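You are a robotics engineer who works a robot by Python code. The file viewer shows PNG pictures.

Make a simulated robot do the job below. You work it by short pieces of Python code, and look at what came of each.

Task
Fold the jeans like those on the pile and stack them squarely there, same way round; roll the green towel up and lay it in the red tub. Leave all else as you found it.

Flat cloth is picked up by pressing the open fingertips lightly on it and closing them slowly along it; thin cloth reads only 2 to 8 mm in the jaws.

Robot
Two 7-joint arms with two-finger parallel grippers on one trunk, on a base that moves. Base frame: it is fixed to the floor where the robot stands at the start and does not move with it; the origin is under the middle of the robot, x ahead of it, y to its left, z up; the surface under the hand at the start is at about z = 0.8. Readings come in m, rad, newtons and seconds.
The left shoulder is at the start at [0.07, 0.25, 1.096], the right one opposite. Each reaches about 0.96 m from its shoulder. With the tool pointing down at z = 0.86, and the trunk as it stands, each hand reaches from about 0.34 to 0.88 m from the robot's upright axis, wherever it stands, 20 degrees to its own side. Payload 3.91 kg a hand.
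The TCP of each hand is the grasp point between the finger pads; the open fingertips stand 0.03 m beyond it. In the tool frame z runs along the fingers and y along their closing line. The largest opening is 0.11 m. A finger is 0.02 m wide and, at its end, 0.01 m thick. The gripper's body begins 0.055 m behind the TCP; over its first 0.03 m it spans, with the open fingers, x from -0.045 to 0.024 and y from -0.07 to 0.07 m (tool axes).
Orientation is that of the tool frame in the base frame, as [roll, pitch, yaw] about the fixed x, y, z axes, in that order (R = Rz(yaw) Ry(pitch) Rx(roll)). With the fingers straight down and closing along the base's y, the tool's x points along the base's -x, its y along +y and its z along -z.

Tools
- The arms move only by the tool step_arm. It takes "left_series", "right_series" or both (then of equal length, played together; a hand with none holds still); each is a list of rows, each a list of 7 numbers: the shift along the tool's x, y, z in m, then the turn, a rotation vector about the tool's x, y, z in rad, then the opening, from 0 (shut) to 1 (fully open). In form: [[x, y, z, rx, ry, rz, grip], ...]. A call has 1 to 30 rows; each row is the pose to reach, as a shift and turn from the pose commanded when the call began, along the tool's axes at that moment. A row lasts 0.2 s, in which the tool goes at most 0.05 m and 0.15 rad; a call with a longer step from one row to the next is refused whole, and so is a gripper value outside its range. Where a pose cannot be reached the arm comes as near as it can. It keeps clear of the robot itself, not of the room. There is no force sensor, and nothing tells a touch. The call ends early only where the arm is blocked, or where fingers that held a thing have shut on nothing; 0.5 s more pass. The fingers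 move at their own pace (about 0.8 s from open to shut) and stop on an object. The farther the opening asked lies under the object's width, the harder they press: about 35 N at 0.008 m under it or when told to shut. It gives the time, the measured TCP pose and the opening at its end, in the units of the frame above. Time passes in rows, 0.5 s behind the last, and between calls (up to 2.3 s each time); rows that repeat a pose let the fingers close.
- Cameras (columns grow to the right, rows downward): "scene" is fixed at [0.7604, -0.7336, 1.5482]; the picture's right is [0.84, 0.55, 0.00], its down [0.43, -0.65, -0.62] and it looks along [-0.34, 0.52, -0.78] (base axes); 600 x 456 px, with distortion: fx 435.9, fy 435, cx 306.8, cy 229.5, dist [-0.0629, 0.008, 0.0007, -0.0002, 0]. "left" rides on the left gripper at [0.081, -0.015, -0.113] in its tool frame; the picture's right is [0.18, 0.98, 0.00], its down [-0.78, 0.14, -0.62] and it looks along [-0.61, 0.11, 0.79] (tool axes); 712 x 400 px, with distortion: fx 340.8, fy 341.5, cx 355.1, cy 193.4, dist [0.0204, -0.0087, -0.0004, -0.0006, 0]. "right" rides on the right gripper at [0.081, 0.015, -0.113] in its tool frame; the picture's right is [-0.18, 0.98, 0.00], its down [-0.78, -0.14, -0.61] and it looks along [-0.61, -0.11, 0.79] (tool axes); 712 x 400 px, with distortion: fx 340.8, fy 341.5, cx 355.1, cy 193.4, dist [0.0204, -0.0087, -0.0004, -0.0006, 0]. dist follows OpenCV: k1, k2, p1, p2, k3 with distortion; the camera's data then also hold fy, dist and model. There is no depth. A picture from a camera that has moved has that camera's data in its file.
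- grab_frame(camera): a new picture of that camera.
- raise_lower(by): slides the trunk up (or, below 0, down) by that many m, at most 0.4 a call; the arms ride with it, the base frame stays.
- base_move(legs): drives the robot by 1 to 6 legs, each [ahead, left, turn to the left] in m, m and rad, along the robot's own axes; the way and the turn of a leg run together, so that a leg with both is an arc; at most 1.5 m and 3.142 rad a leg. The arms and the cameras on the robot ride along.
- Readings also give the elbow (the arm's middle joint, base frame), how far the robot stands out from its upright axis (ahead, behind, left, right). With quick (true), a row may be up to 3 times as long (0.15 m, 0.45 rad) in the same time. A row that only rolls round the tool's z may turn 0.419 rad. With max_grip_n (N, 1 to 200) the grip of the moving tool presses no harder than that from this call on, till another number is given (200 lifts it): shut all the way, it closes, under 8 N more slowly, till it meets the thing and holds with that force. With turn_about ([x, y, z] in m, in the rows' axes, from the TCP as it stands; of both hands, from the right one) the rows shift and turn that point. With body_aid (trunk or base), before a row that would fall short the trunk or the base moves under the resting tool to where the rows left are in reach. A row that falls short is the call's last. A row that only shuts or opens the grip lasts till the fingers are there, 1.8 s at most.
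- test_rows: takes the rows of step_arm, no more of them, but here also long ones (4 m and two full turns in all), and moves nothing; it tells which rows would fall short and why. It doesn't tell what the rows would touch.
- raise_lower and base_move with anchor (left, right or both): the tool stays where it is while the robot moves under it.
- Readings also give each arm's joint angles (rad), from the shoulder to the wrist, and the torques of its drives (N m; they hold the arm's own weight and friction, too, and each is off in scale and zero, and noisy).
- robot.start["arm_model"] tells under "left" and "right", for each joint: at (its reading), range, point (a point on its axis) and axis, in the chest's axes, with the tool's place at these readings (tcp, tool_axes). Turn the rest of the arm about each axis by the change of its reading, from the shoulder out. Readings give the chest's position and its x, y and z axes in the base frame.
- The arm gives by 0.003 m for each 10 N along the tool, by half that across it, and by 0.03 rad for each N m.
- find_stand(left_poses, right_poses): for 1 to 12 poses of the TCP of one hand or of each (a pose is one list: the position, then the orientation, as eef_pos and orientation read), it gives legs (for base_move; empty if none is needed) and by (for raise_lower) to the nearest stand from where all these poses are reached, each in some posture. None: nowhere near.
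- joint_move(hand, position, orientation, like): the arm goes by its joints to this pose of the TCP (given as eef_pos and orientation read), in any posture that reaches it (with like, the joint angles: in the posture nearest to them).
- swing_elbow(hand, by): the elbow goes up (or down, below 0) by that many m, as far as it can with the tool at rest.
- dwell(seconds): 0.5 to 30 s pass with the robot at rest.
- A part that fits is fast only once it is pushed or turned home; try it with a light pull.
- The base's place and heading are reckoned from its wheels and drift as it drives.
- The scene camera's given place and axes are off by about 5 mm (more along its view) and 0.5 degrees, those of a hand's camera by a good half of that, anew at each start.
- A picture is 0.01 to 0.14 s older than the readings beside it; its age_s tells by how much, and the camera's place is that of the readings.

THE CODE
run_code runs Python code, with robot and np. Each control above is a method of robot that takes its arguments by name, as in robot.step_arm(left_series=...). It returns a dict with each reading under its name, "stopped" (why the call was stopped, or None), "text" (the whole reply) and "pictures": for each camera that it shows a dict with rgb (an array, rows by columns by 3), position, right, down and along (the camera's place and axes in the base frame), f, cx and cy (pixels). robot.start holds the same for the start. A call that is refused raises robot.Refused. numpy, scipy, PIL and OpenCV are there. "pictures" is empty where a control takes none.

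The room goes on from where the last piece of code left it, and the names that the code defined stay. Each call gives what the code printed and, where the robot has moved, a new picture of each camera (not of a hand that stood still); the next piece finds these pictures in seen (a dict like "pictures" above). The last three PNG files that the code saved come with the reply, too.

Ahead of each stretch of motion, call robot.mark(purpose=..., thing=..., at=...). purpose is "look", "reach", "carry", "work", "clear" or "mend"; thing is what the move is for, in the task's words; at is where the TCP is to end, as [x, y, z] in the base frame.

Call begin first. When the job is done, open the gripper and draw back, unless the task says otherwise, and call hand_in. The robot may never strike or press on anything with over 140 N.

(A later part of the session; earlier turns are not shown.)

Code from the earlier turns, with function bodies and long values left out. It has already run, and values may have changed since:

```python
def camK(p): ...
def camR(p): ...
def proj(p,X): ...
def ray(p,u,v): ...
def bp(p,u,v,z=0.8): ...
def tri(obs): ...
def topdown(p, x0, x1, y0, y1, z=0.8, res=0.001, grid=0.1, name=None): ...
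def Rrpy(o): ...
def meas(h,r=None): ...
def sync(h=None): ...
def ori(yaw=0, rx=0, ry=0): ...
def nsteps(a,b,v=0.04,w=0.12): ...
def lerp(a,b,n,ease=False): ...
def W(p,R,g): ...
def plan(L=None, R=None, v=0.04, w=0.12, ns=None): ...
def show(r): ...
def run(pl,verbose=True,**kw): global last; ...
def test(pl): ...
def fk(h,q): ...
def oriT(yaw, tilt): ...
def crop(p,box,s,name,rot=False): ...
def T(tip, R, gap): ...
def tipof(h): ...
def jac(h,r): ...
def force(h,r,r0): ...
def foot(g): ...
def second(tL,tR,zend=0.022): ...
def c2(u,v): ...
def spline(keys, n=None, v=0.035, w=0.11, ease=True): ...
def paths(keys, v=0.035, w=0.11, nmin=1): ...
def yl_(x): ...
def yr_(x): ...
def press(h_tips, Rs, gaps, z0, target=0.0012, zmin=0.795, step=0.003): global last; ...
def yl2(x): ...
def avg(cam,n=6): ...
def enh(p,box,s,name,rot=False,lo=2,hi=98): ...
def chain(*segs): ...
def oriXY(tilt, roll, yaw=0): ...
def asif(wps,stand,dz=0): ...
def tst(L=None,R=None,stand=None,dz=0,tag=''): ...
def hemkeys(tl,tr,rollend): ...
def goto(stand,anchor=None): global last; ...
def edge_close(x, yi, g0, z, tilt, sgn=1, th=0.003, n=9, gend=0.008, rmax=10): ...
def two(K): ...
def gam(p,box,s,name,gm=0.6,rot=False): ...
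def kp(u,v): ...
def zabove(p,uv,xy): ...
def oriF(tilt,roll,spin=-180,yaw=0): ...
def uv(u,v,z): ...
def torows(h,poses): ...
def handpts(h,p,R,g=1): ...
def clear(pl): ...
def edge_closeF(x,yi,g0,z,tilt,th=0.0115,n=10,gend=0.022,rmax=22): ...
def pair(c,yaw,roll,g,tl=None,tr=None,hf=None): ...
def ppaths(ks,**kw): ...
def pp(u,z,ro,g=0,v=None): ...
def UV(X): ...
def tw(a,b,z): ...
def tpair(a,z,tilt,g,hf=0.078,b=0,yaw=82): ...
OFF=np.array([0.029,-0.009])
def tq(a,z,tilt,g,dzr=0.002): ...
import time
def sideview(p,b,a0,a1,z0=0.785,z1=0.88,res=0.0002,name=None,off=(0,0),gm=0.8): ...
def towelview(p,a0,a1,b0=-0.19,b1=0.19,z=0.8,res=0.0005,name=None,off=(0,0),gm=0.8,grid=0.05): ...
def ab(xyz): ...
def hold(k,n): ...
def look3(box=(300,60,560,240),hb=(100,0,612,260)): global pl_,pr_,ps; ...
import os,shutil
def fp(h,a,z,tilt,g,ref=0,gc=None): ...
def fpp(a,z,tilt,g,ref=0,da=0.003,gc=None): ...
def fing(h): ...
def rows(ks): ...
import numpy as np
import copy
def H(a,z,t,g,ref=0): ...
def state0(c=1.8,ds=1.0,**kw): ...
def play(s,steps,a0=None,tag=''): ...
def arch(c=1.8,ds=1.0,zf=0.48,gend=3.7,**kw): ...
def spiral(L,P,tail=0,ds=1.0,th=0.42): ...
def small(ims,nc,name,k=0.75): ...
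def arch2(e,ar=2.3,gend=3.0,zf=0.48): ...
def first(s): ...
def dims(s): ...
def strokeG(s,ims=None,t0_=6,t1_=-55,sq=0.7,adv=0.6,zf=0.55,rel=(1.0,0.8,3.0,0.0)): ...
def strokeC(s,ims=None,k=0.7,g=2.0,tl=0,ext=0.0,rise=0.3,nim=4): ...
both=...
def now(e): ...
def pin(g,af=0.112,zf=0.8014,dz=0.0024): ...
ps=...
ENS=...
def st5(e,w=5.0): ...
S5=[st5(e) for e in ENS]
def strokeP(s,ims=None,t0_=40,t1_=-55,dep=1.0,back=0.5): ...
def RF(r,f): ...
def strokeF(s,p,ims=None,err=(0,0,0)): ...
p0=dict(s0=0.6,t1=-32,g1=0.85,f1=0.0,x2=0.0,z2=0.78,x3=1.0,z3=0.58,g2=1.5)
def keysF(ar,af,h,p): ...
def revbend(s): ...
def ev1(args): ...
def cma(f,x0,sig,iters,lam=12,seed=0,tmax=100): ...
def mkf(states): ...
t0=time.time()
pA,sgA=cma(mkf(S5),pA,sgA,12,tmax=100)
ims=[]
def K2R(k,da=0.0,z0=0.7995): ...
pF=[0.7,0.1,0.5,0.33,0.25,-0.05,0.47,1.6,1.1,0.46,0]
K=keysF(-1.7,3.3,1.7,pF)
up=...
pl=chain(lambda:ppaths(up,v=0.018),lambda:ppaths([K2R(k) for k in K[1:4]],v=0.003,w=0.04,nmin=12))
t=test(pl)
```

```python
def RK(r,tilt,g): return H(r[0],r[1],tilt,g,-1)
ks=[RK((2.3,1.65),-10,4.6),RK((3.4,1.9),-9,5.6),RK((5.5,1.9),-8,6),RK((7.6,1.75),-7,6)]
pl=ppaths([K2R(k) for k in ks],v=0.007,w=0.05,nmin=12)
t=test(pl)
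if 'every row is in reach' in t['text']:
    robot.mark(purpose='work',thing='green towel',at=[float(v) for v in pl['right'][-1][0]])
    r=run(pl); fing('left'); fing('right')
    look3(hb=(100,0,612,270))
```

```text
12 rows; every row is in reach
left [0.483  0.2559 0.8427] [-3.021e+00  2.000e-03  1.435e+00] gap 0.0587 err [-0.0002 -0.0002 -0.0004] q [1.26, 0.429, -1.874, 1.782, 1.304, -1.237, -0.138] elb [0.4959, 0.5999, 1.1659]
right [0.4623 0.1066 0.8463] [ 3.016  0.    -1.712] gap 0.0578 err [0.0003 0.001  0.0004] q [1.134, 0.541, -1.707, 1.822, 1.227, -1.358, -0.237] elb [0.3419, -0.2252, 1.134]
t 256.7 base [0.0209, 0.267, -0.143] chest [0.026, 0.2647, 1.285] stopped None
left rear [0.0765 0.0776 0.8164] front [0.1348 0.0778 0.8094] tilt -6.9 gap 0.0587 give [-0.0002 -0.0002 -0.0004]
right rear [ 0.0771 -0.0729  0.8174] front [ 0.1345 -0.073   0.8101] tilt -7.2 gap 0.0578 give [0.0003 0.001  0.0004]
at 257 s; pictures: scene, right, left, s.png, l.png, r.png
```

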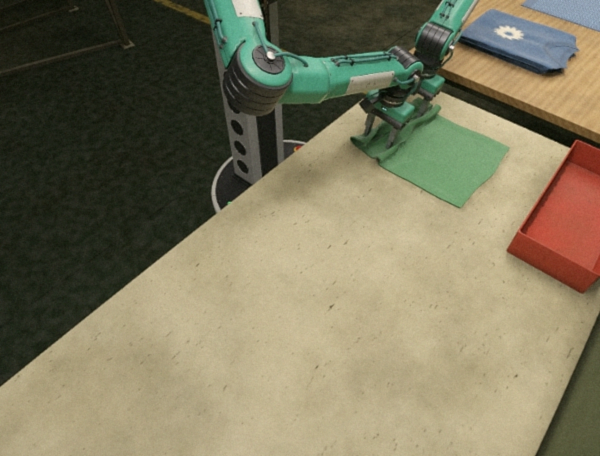

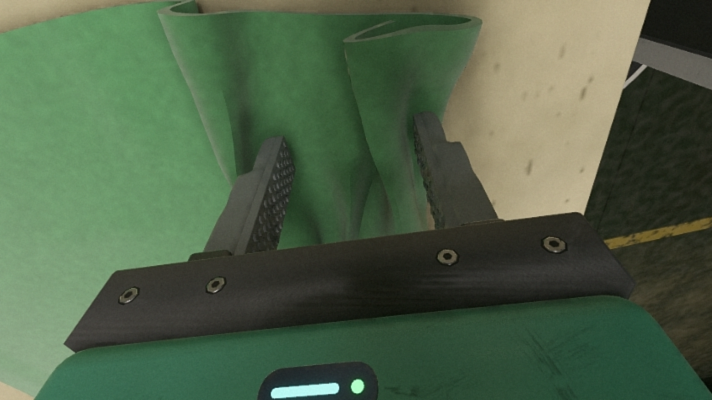

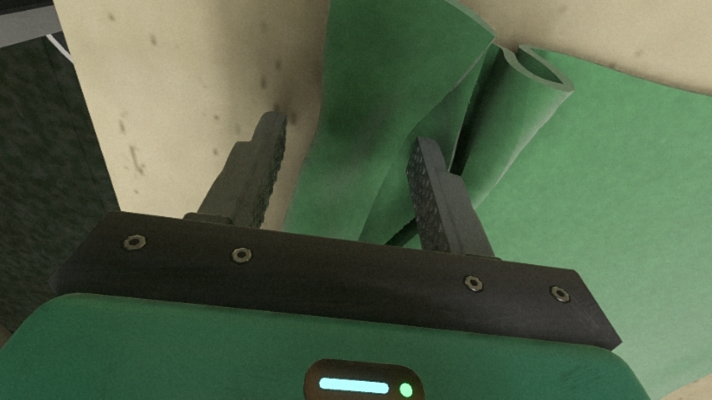

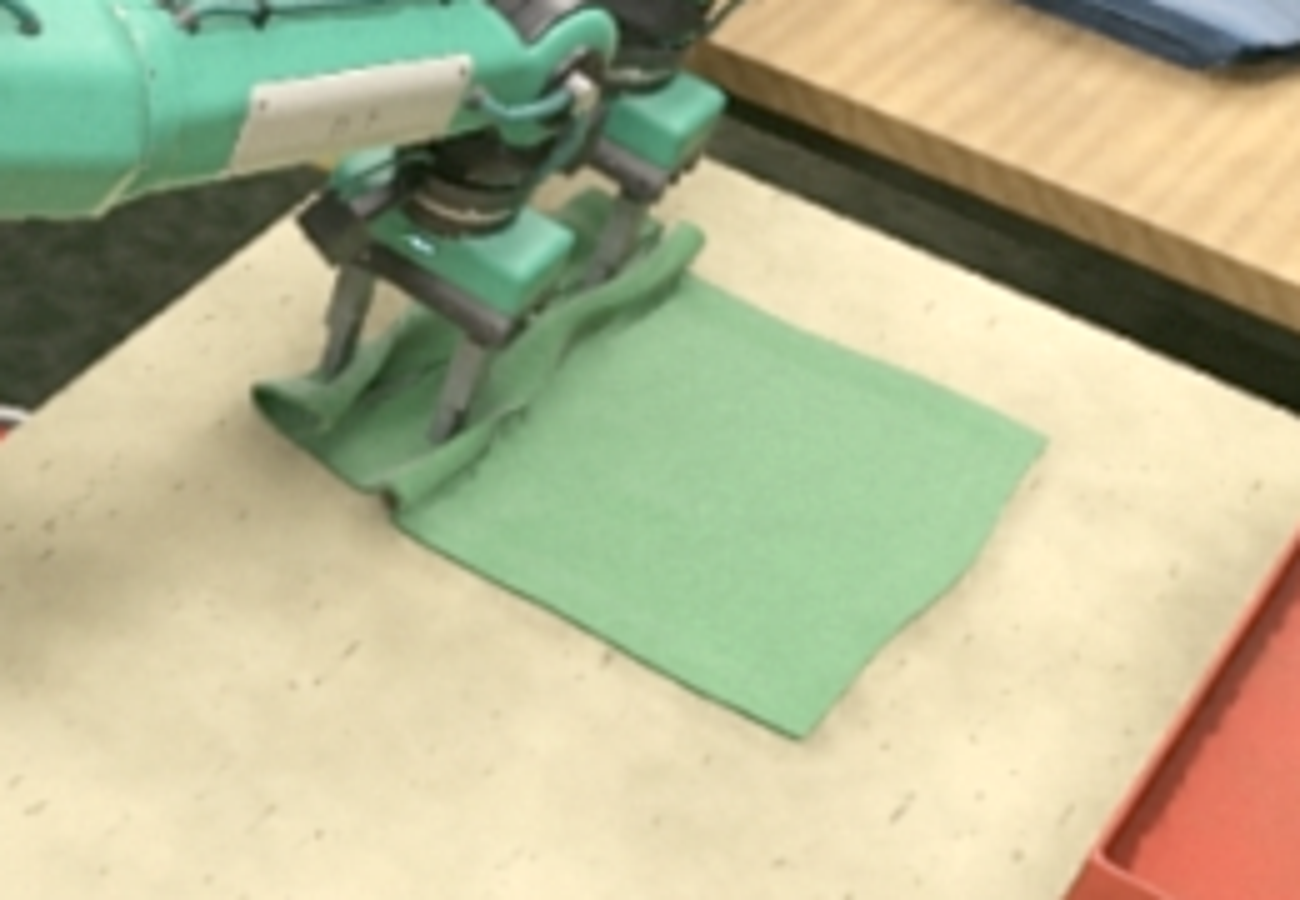

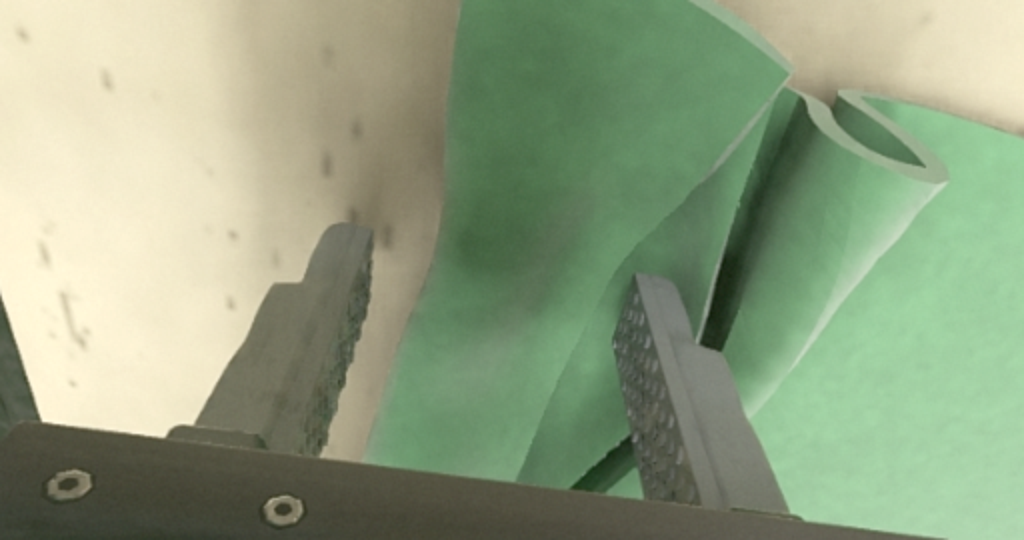

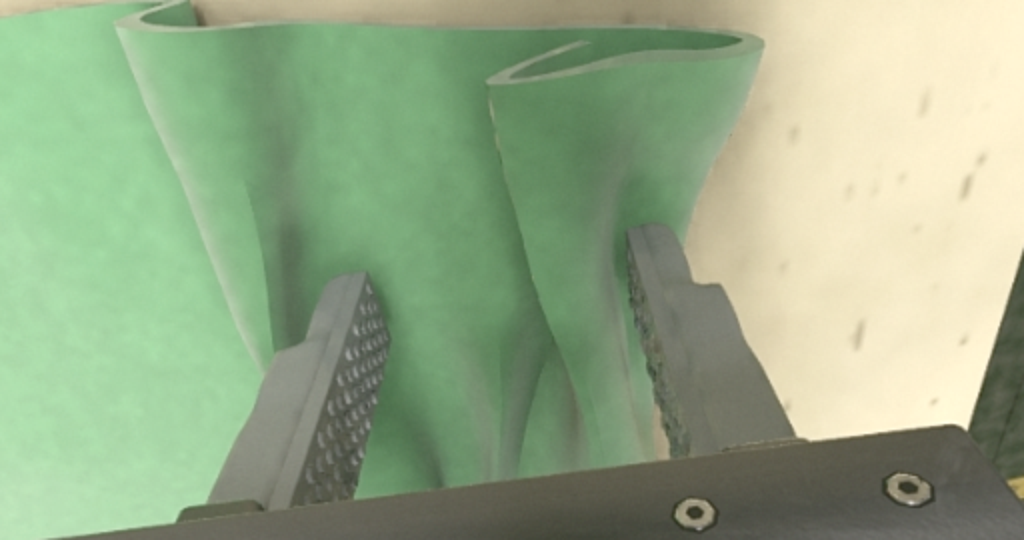

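```python
towelview(ps,-0.06,0.45,name='b.png',off=OFF[:2],res=0.0007)
def dragk(h,af,zf,g,zr):
    t=0
    for i in range(5): t=-np.degrees(np.arcsin((zr-zf-0.01*np.sin(np.radians(-t)))/g))
    return fp(h,af,zf+0.01*np.sin(np.radians(-t)),t,g,1)
kl=[dragk('left',0.135,0.8018,0.06,0.8150),dragk('left',0.030,0.8018,0.06,0.810)]
kr=[dragk('right',0.135,0.8018,0.06,0.8165),dragk('right',0.082,0.8018,0.06,0.8165)]
pl=chain(lambda:paths({'left':kl[:1],'right':kr[:1]},v=0.004),lambda:paths({'left':kl[1:],'right':kr[1:]},v=0.011))
clear(pl); t=test(pl)
if 'every row is in reach' in t['text']:
    robot.mark(purpose='mend',thing='green towel',at=[float(v) for v in pl['right'][-1][0]])
    r=run(pl); fing('left'); fing('right')
    look3(hb=(100,0,612,270))
```

```text
hand clearance 0.032 at row 0
13 rows; every row is in reach
left [0.3788 0.2705 0.837 ] [-3.033  0.004  1.433] gap 0.0589 err [ 0.0003 -0.0003  0.0007] q [1.208, 0.445, -1.955, 2.032, 1.121, -1.248, 0.141] elb [0.488, 0.6071, 1.1481]
right [0.4134 0.1141 0.8445] [ 2.938e+00 -2.000e-03 -1.712e+00] gap 0.058 err [0.0014 0.0015 0.0022] q [1.103, 0.559, -1.724, 1.906, 1.255, -1.375, -0.178] elb [0.3329, -0.23, 1.126]
t 259.8 base [0.0209, 0.267, -0.143] chest [0.0254, 0.2649, 1.2858] stopped None
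left rear [-0.0285  0.0776  0.8104] front [0.0301 0.0777 0.804 ] tilt -6.2 gap 0.0589 give [ 0.0003 -0.0003  0.0007]
right rear [ 0.0256 -0.0723  0.8182] front [ 0.0824 -0.0724  0.8065] tilt -11.7 gap 0.0580 give [0.0014 0.0015 0.0022]
at 260 s; pictures: scene, right, left, s.png, l.png, r.png
```

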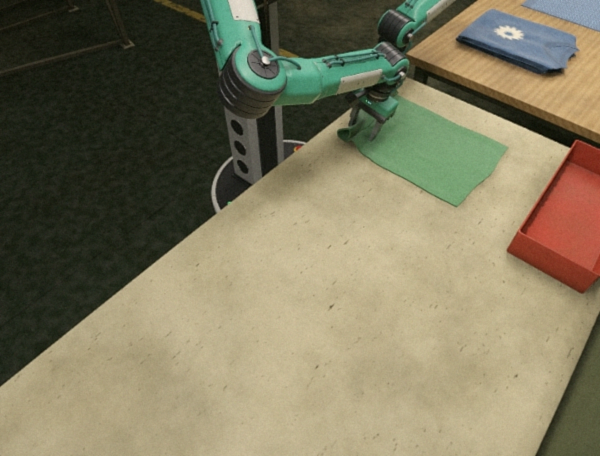

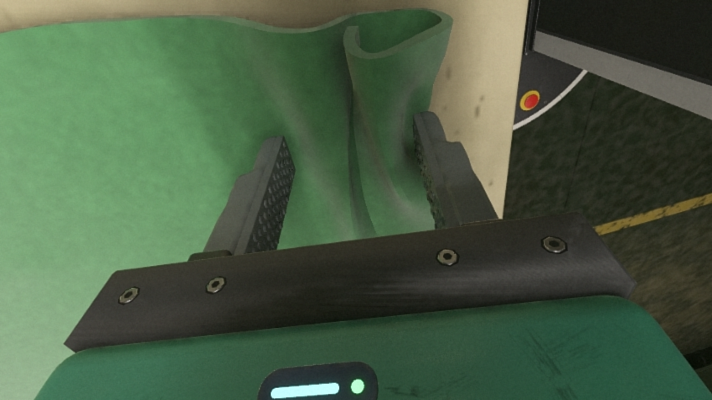

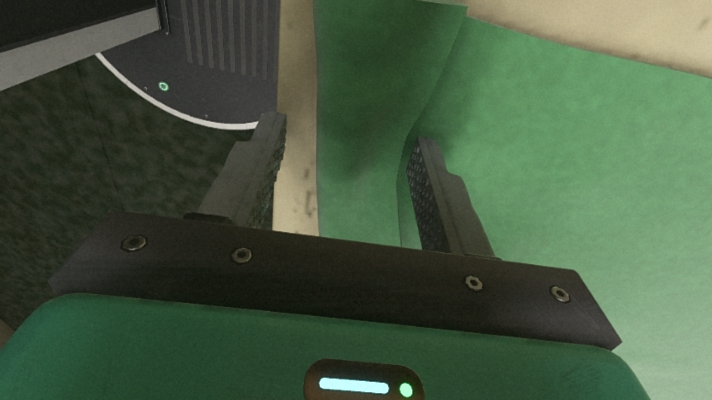

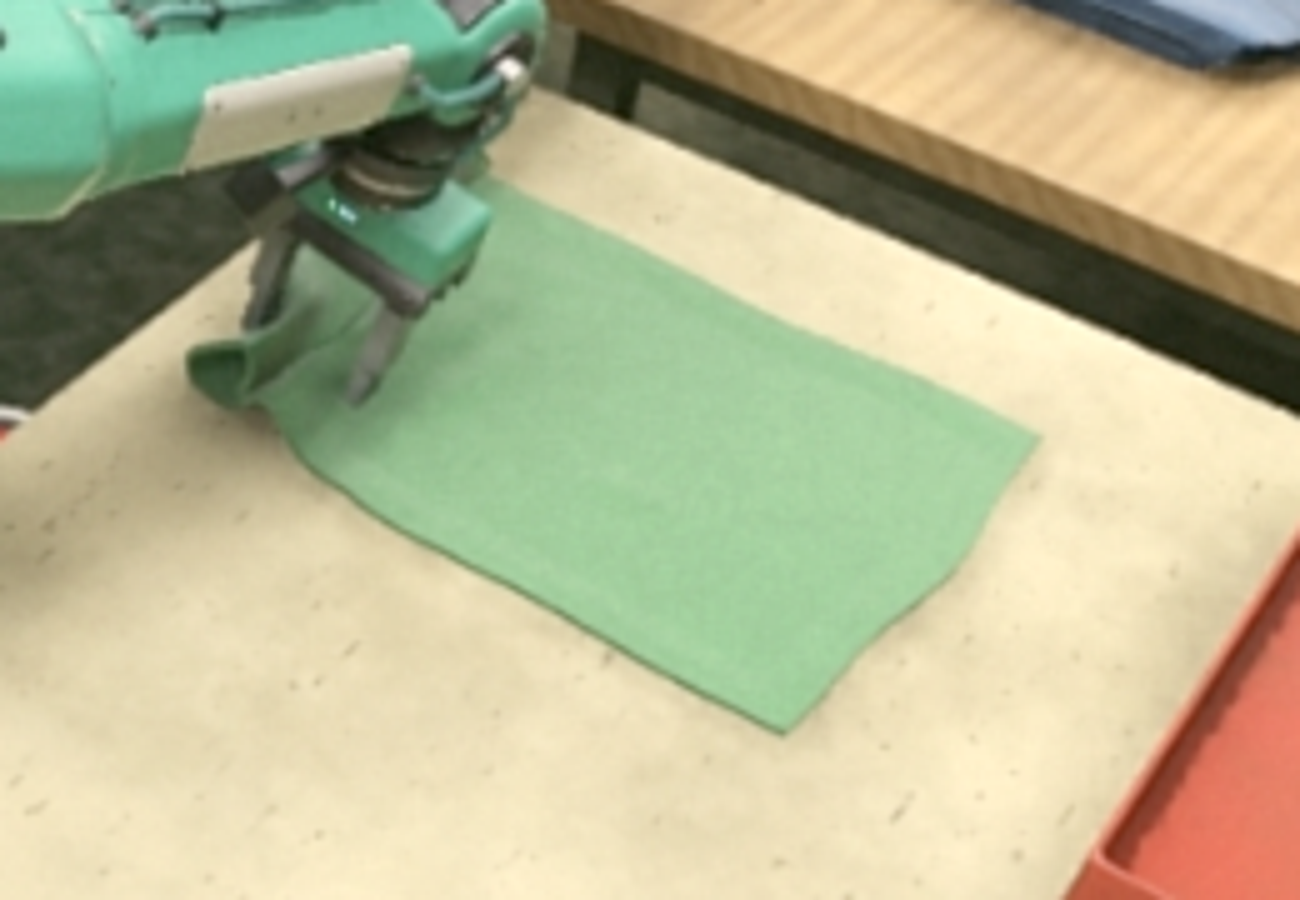

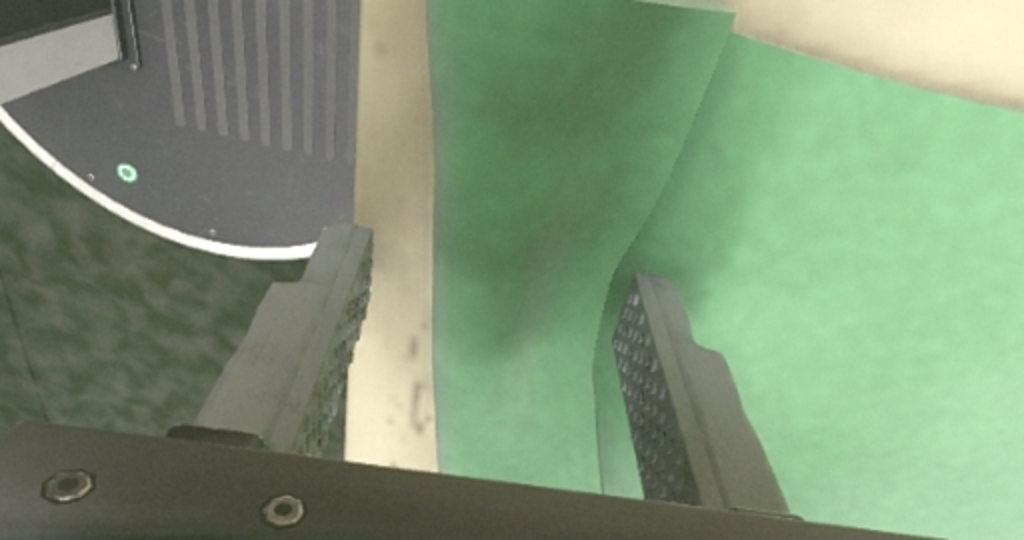

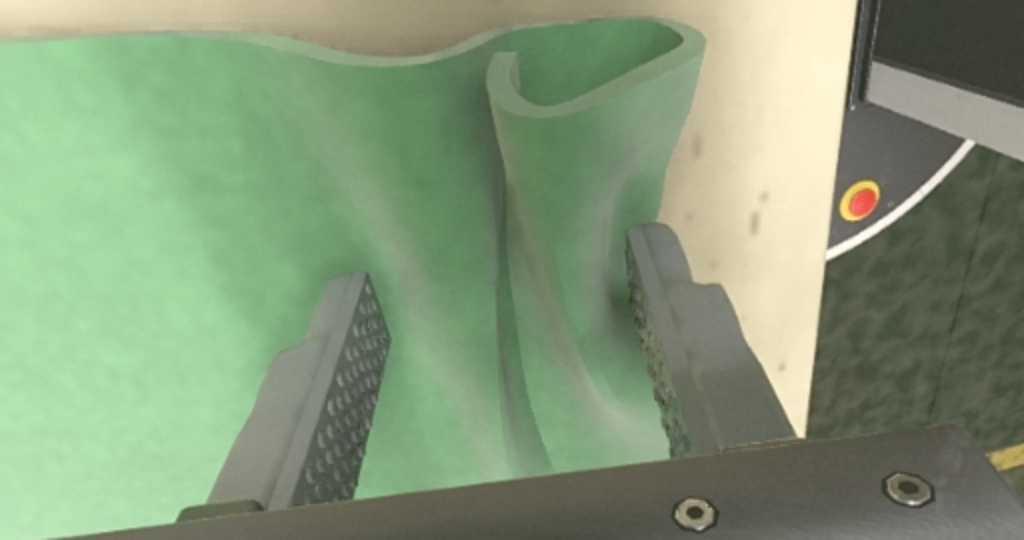

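```python
def rf(h,r,f,pin=False):
    # r,f: inner tip edges of rear and front finger (cm, over the table); pin: f[1] is the lowest corner's height
    r=np.array(r,float); f=np.array(f,float); f0=f[1]
    for i in range(5):
        t=np.arctan2(f[1]-r[1],f[0]-r[0])
        if pin: f[1]=f0+max(0,-np.sin(t))*1.0
    k=RF(r,f); return fp(h,k[0]/100,0.8+k[1]/100,k[2],k[3]/100)
kl=[rf('left',(-1.9,0.45),(3.0,0.22),1),rf('left',(-0.6,0.6),(3.0,0.22),1),rf('left',(0.7,1.15),(3.0,0.25),1)]
kl2=[rf('left',(0.85,1.3),(3.3,0.9),1),rf('left',(1.3,1.5),(5.0,1.4),1),rf('left',(2.0,1.7),(7.6,1.3),1),rf('left',(2.4,1.78),(8.2,0.8),1),rf('left',(2.5,1.8),(8.2,0.18),1)]
pl=chain(lambda:paths({'left':kl},v=0.003,w=0.05,nmin=9),lambda:paths({'left':kl2},v=0.005,w=0.06,nmin=10))
clear(pl); t=test(pl)
if 'every row is in reach' in t['text']:
    robot.mark(purpose='work',thing='green towel',at=[float(v) for v in pl['left'][-1][0]])
    r=run(pl); fing('left'); fing('right')
    look3(hb=(100,0,612,270))
```

```text
hand clearance 0.032 at row 21
23 rows; every row is in reach
left [0.4352 0.2622 0.8415] [-2.906  0.007  1.437] gap 0.0563 err [ 0.0004 -0.0007  0.0013] q [1.241, 0.44, -1.892, 1.841, 1.382, -1.239, -0.113] elb [0.4929, 0.604, 1.1601]
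right [0.4124 0.1139 0.8446] [ 2.936e+00  2.000e-03 -1.711e+00] gap 0.0599 err [0.0004 0.0013 0.0023] q [1.103, 0.562, -1.723, 1.908, 1.257, -1.374, -0.182] elb [0.3329, -0.231, 1.125]
t 265.4 base [0.0209, 0.267, -0.143] chest [0.0253, 0.265, 1.2854] stopped None
left rear [0.0267 0.077  0.8189] front [0.0815 0.0773 0.8058] tilt -13.5 gap 0.0563 give [ 0.0004 -0.0007  0.0013]
right rear [ 0.0237 -0.0726  0.8185] front [ 0.0823 -0.0726  0.8063] tilt -11.8 gap 0.0599 give [0.0004 0.0013 0.0023]
at 265 s; pictures: scene, left, s.png, l.png, r.png
```

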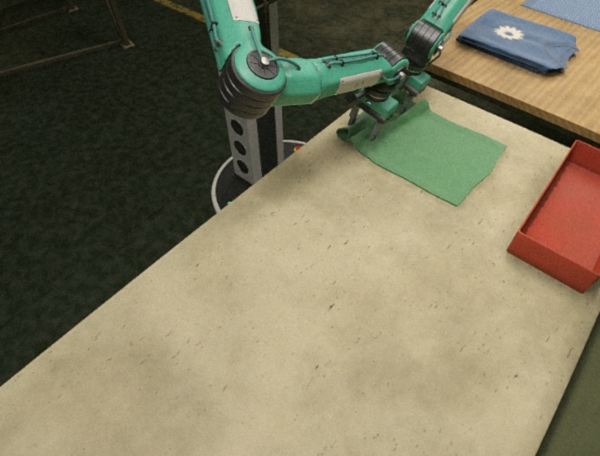

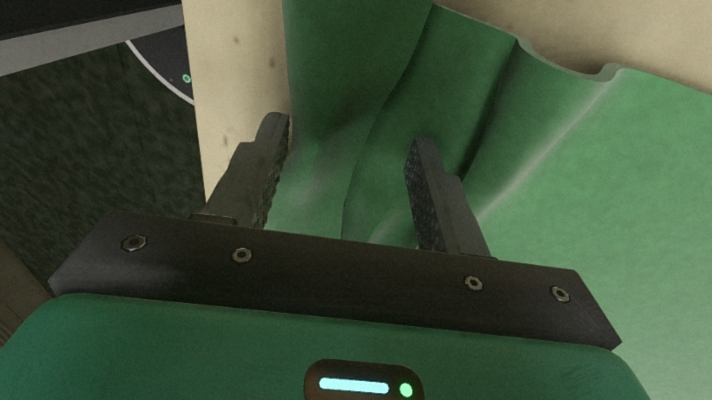

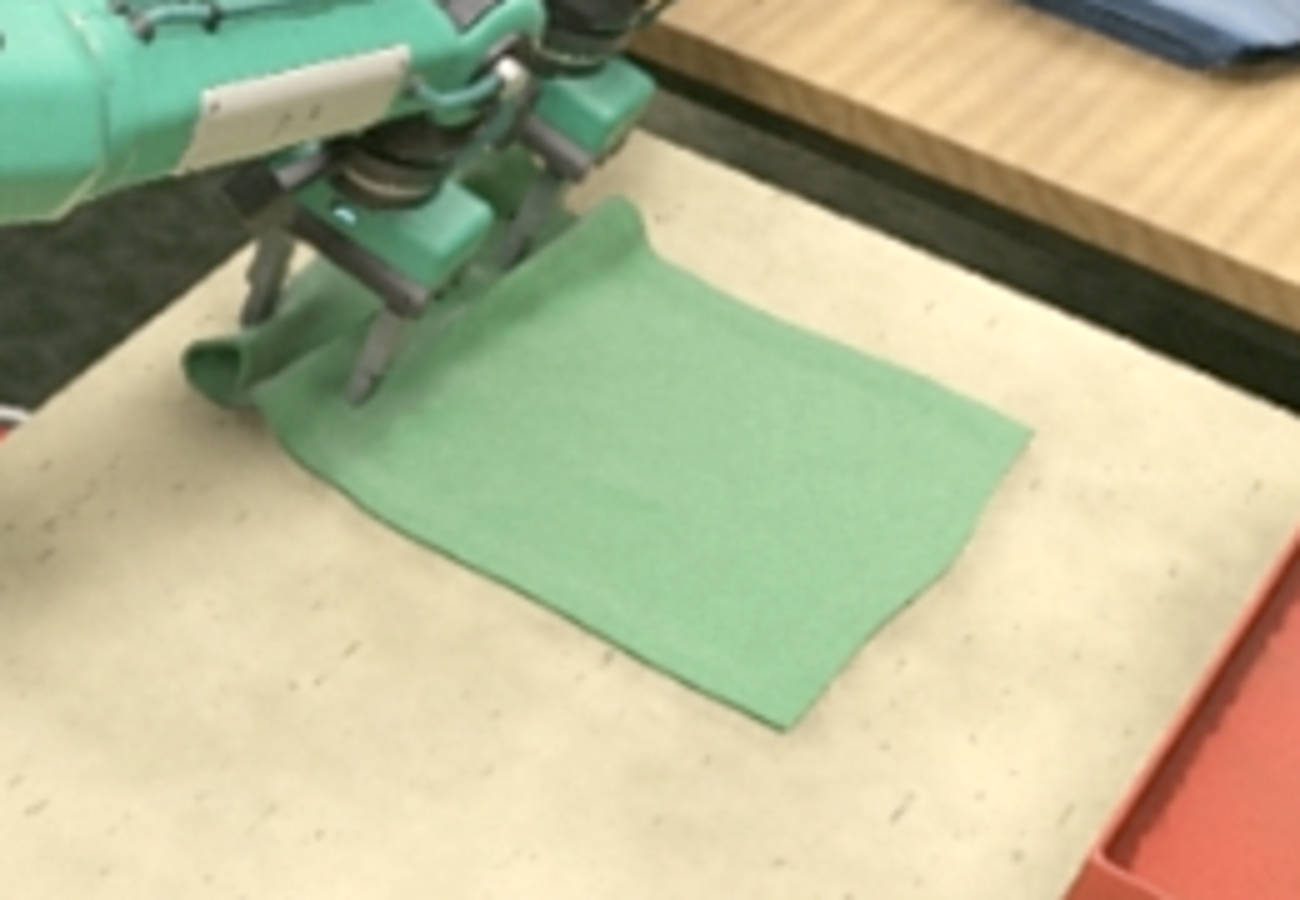

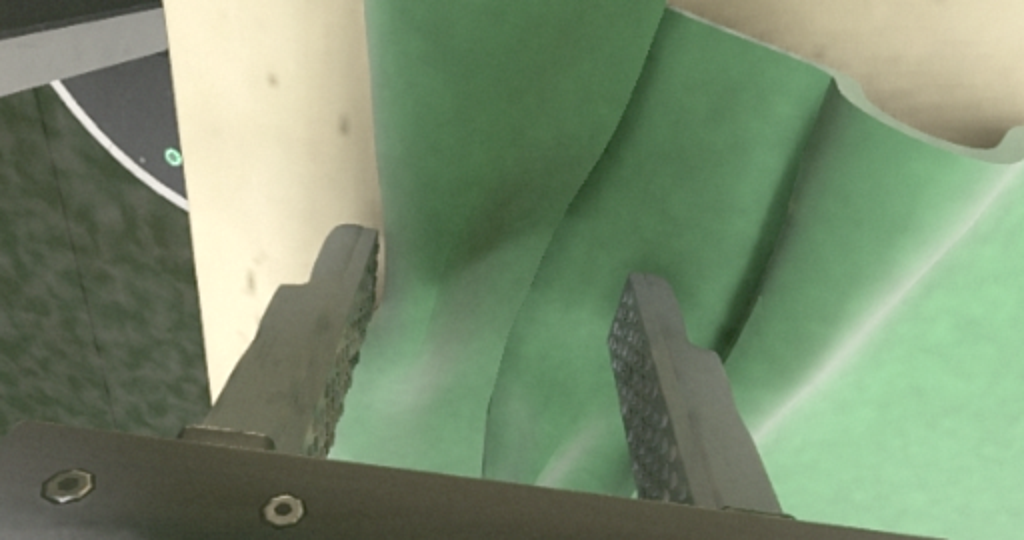

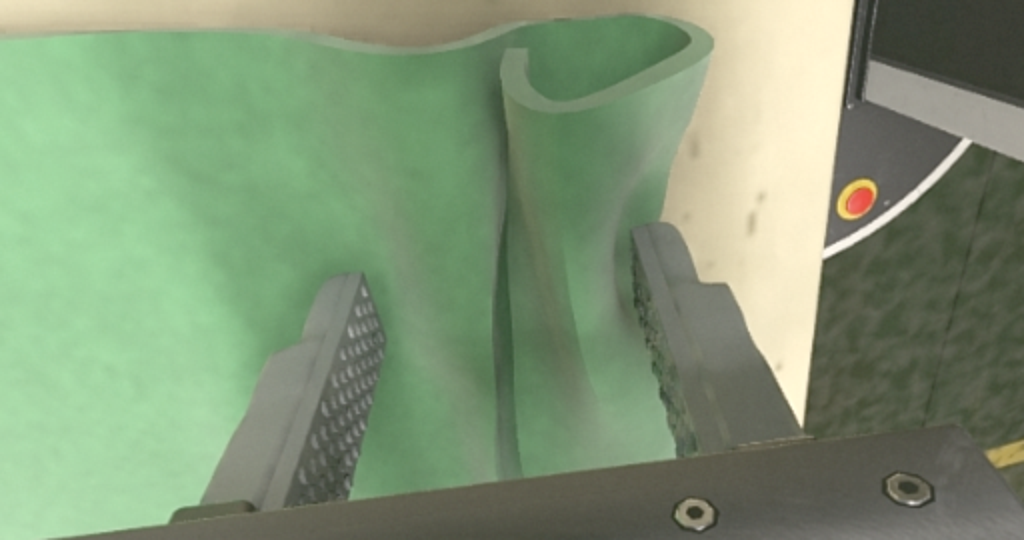

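```python
t0=time.time()
def keysQ(ar,af,h,nl,dep=2.4,tp=-20,te=-40,back=0.0,lift=0.0,model=True):
    w=af-ar; zp=nl*0.36; gp=nl*0.38+0.12; ap=ar+dep; sn=lambda t:max(0,-np.sin(np.radians(t)))*0.95
    K=[H(ap,zp,np.degrees(np.arcsin((zp-0.25)/(dep+0.5))),dep+0.5,1)]
    K.append(H(ap,zp+sn(tp*0.5),tp*0.5,(dep+gp)/2+0.1,1)); K.append(H(ap,zp+sn(tp),tp,gp,1))
    r=af-ap; piv=af-back; ze=max(zp+0.9+sn(te),1.7)
    K.append([piv-r*0.75,max(ze,r*0.7+0.8+lift),tp,gp]); K.append([piv+0.1,max(ze+0.4,r+1.0+lift),(tp+te)/2,gp]); K.append([piv+r*0.9+0.5,ze,te,gp])
    C=np.array(K[-1]); K.append(list(C+[0.5,0.25,0,1.6])); K.append(list(C+[2.2,1.2,8,3.0])); K.append(list(C+[3,3.5,20,3.5])); return K
def strokeQ(s,ims=None,**kw):
    ar,af,h=dims(s); a0=ar-2; nl=int(round(abs(s.turn())/180))+1; K=keysQ(ar,af,h,nl,**kw)
    s.hand=np.array(K[0])+[0,5,0,0]
    for i,k in enumerate(K):
        s.move(k)
        if ims is not None and i in(2,5,6): ims.append(s.draw(a0))
    s.settle(30)
    if ims is not None: ims.append(s.draw(a0))
S45=[st5(e,4.7) for e in ENS[:2]]+[st5(dict(c=1.5,ds=0.8,kr=0.15,mu=1.2,mut=0.3,muf=2.0),4.7)]
ims=[]
for s in S45:
    s=copy.deepcopy(s); o=[]
    for k in range(4): strokeQ(s,ims=ims,dep=2.4+0.35*k); o.append(round(s.turn()))
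    print(o,np.round(dims(s),1),s.x[-1])
small(ims,8,'a.png'); print(time.time()-t0)
```

```text
[360, 363, 529, 578] [11.1 16.3  2.9] [41.46337513  0.18933333]
[360, 360, 532, 576] [ 9.2 14.3  2.5] [40.89090801  0.18933333]
[360, 372, 571, 709] [13.2 18.4  3.2] [41.62784806  0.18946667]
10.366147756576538
at 265 s; pictures: a.png
```

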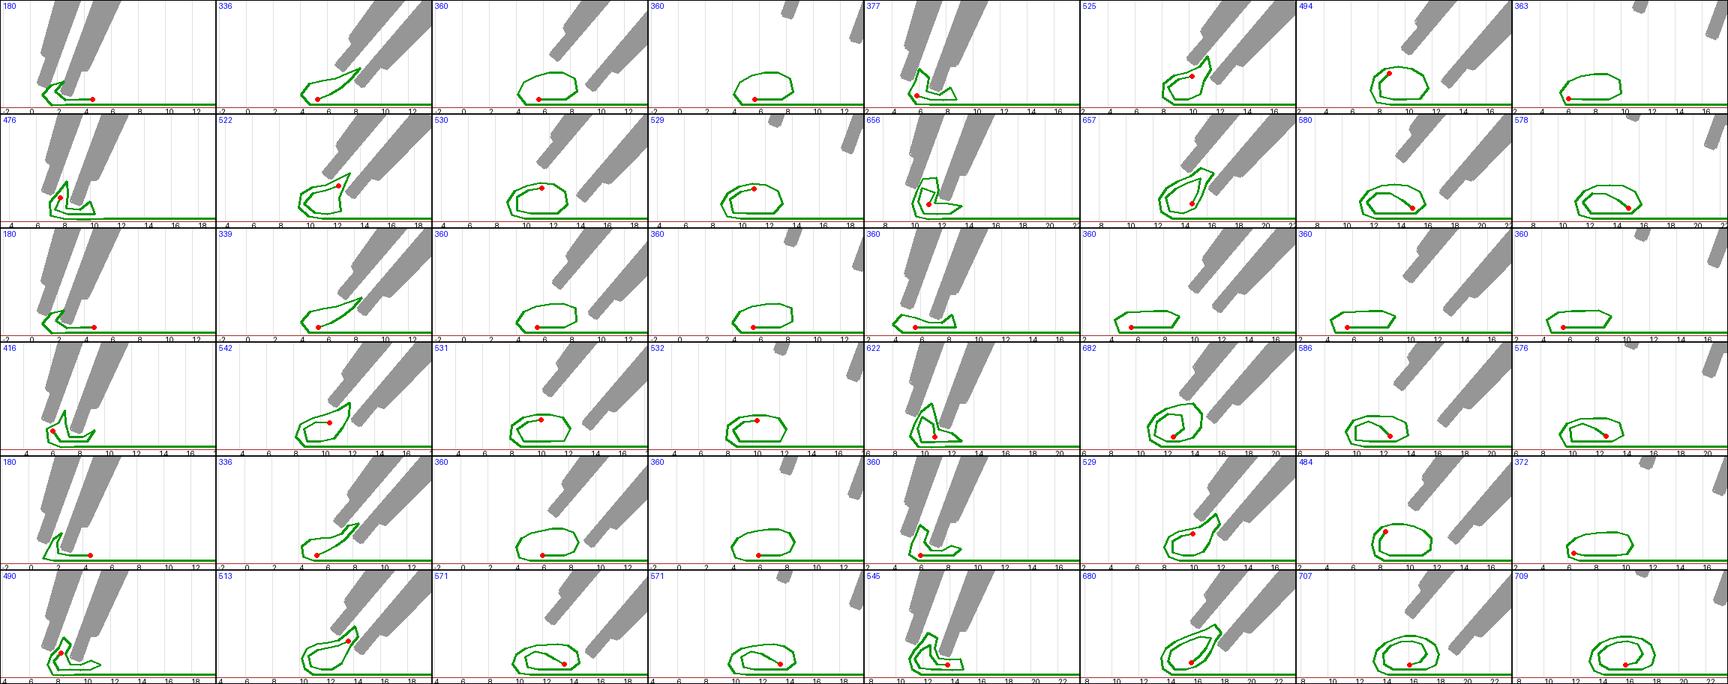

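```python
kl=[rf('left',(-2.2,1.5),(4.2,0.18),1)]; kr=[rf('right',(-2.2,1.6),(7.8,0.18),1)]
pl=paths({'left':kl,'right':kr},v=0.007)
clear(pl); t=test(pl)
if 'every row is in reach' in t['text']:
    robot.mark(purpose='mend',thing='green towel',at=[float(v) for v in pl['left'][-1][0]])
    r=run(pl); fing('left'); fing('right')
    ps=avg('scene',8); pl_=avg('left',4); pr_=avg('right',4)
    gam(ps,(300,60,560,240),5,'s.png',0.8)
    sideview(ps,-0.128,-0.04,0.16,name='a.png',off=OFF[:2])
    both(-0.05,0.15,0.808)
```

```text
hand clearance 0.032 at row 3
8 rows; every row is in reach
left [0.3908 0.2682 0.8398] [-2.969e+00  2.000e-03  1.428e+00] gap 0.0634 err [ 0.0009 -0.001   0.001 ] q [1.229, 0.442, -1.944, 1.979, 1.234, -1.23, 0.054] elb [0.4908, 0.6059, 1.155]
right [0.3861 0.1174 0.8441] [ 3.021e+00 -2.000e-03 -1.711e+00] gap 0.1012 err [0.0009 0.0011 0.002 ] q [1.091, 0.578, -1.766, 2.018, 1.119, -1.365, -0.058] elb [0.327, -0.2359, 1.1231]
t 267.3 base [0.0209, 0.267, -0.143] chest [0.0254, 0.2649, 1.2859] stopped None
left rear [-0.0201  0.0772  0.8157] front [0.0424 0.077  0.8048] tilt -9.9 gap 0.0634 give [ 0.0009 -0.001   0.001 ]
right rear [-0.0212 -0.0728  0.8176] front [ 0.0792 -0.0729  0.8054] tilt -6.9 gap 0.1012 give [0.0009 0.0011 0.002 ]
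at 267 s; pictures: scene, right, left, s.png, a.png, b.png
```

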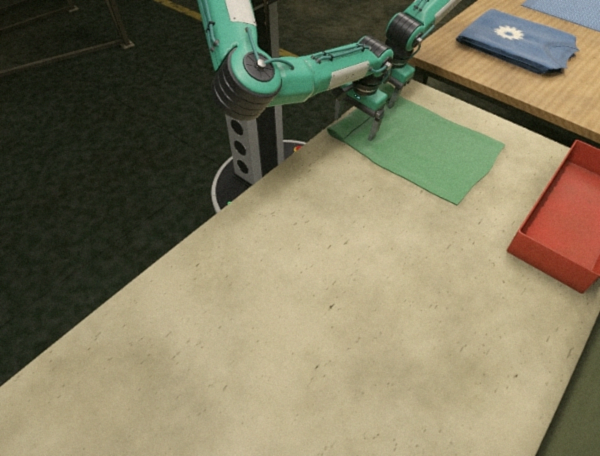

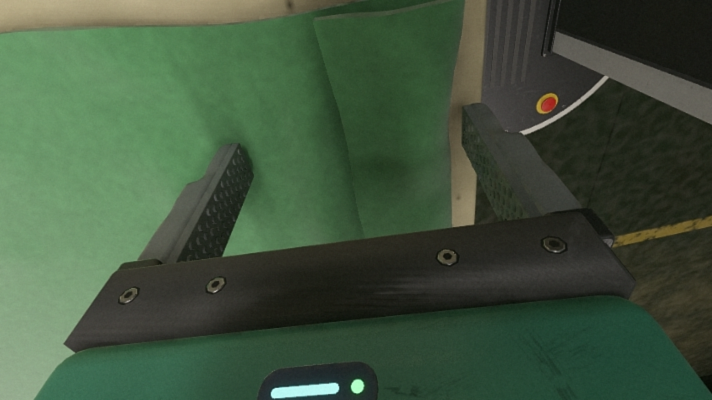

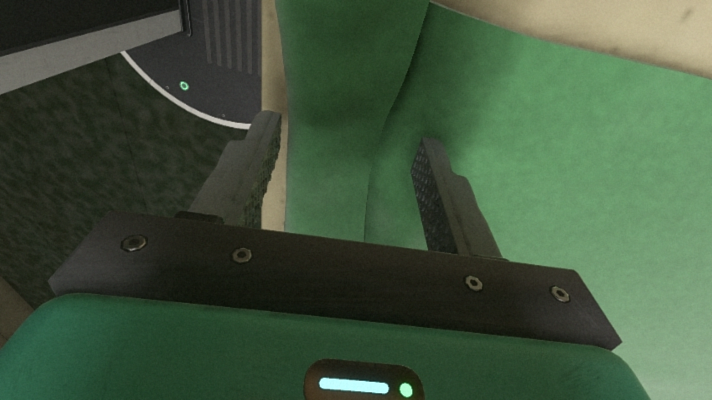

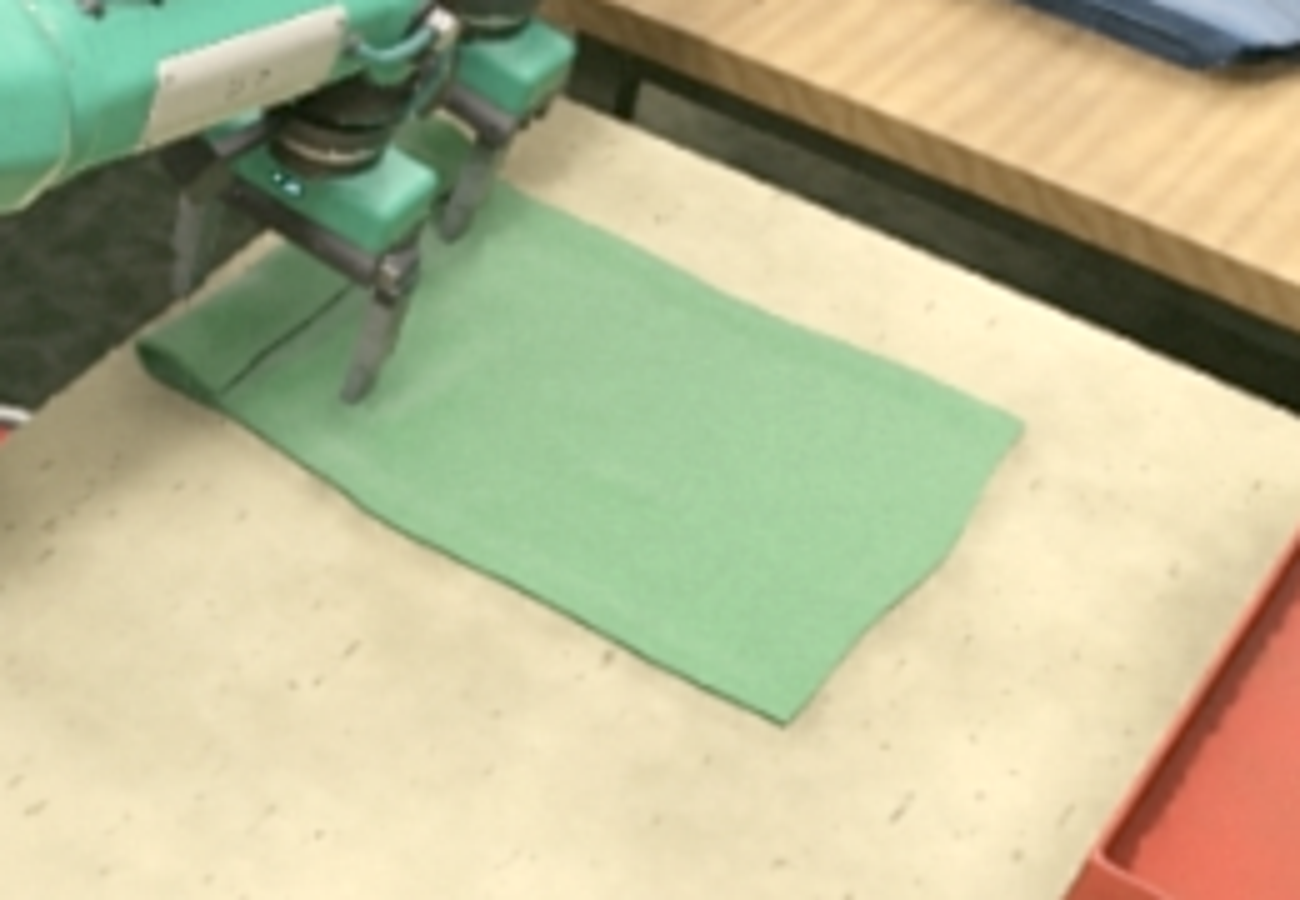

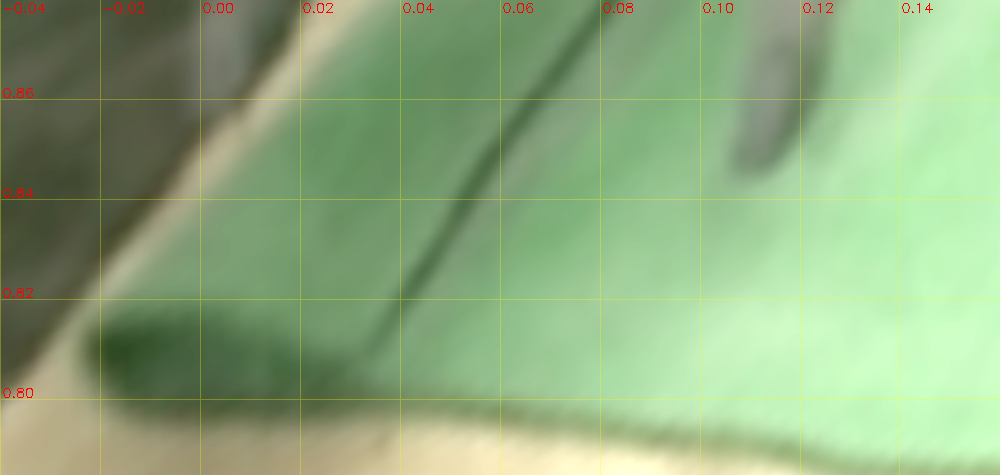

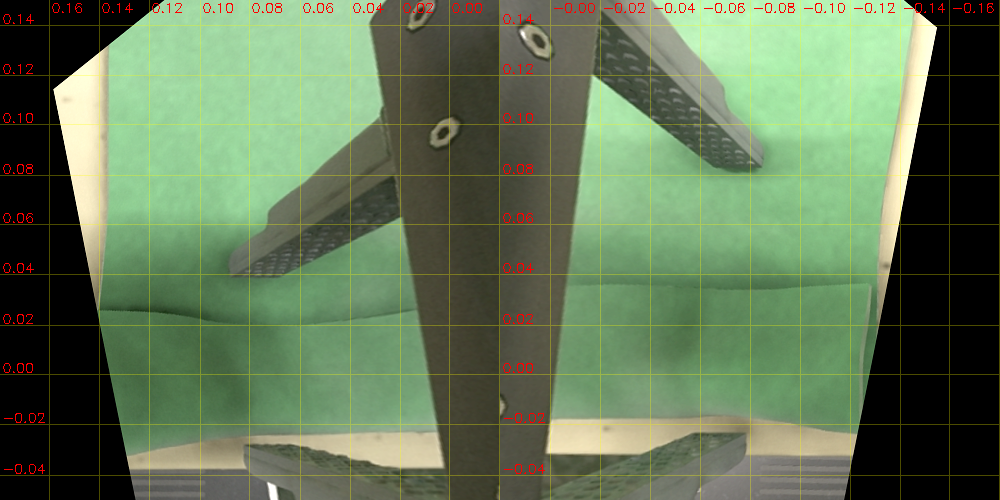

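```python
def P2(f): return (f('left'),f('right'))
AP={'left':0.5,'right':0.6}
up=[(rf('left',(-2.4,2.0),(4.2,1.6)),rf('right',(-2.4,2.1),(7.4,1.6))),
    (rf('left',(-2.8,2.4),(2.4,2.7)),rf('right',(-2.8,2.4),(3.8,2.7))),
    P2(lambda h:rf(h,(-2.9,1.9),(AP[h]+0.1,2.3))),
    P2(lambda h:rf(h,(-2.9,0.2),(AP[h],0.53)))]
def closing(h,g0,zf,t0,t1,n,gend):
    o=[]
    for s in np.linspace(0,1,n+1)[1:]:
        g=g0*(1-s); t=t0+(t1-t0)*s; ge=max(g,gend)
        o.append(fp(h,AP[h]/100,0.8+zf/100+0.01*max(0,-np.sin(np.radians(t))),t,ge/100,1,gc=g/100))
    return o+[o[-1]]*2
pl=chain(lambda:ppaths(up,v=0.012),lambda:{h:closing(h,3.45,0.53,5.5,-6,8,0.8) for h in('left','right')})
clear(pl); t=test(pl)
if 'every row is in reach' in t['text']:
    robot.mark(purpose='reach',thing='green towel',at=[float(v) for v in pl['right'][-1][0]])
    r=run(pl); fing('left'); fing('right')
    look3(hb=(130,0,590,270))
```

```text
hand clearance 0.032 at row 11
17 rows; every row is in reach
left [0.3789 0.2693 0.838 ] [-3.037  0.005  1.431] gap 0.0043 err [-0.     -0.0014  0.0014] q [1.227, 0.436, -1.974, 2.032, 1.126, -1.23, 0.154] elb [0.4911, 0.603, 1.154]
right [0.3593 0.1213 0.8412] [ 3.040e+00  3.000e-03 -1.711e+00] gap 0.0045 err [0.0005 0.0012 0.0018] q [1.072, 0.586, -1.796, 2.082, 1.049, -1.363, 0.014] elb [0.321, -0.238, 1.117]
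t 270.9 base [0.0209, 0.267, -0.143] chest [0.0249, 0.265, 1.2859] stopped None
left rear [-0.0009  0.0764  0.8084] front [0.0033 0.0764 0.8079] tilt -6.0 gap 0.0043 give [-0.     -0.0014  0.0014]
right rear [ 2.000e-04 -7.260e-02  8.088e-01] front [ 0.0047 -0.0726  0.8083] tilt -5.8 gap 0.0045 give [0.0005 0.0012 0.0018]
at 271 s; pictures: scene, right, left, s.png, l.png, r.png
```

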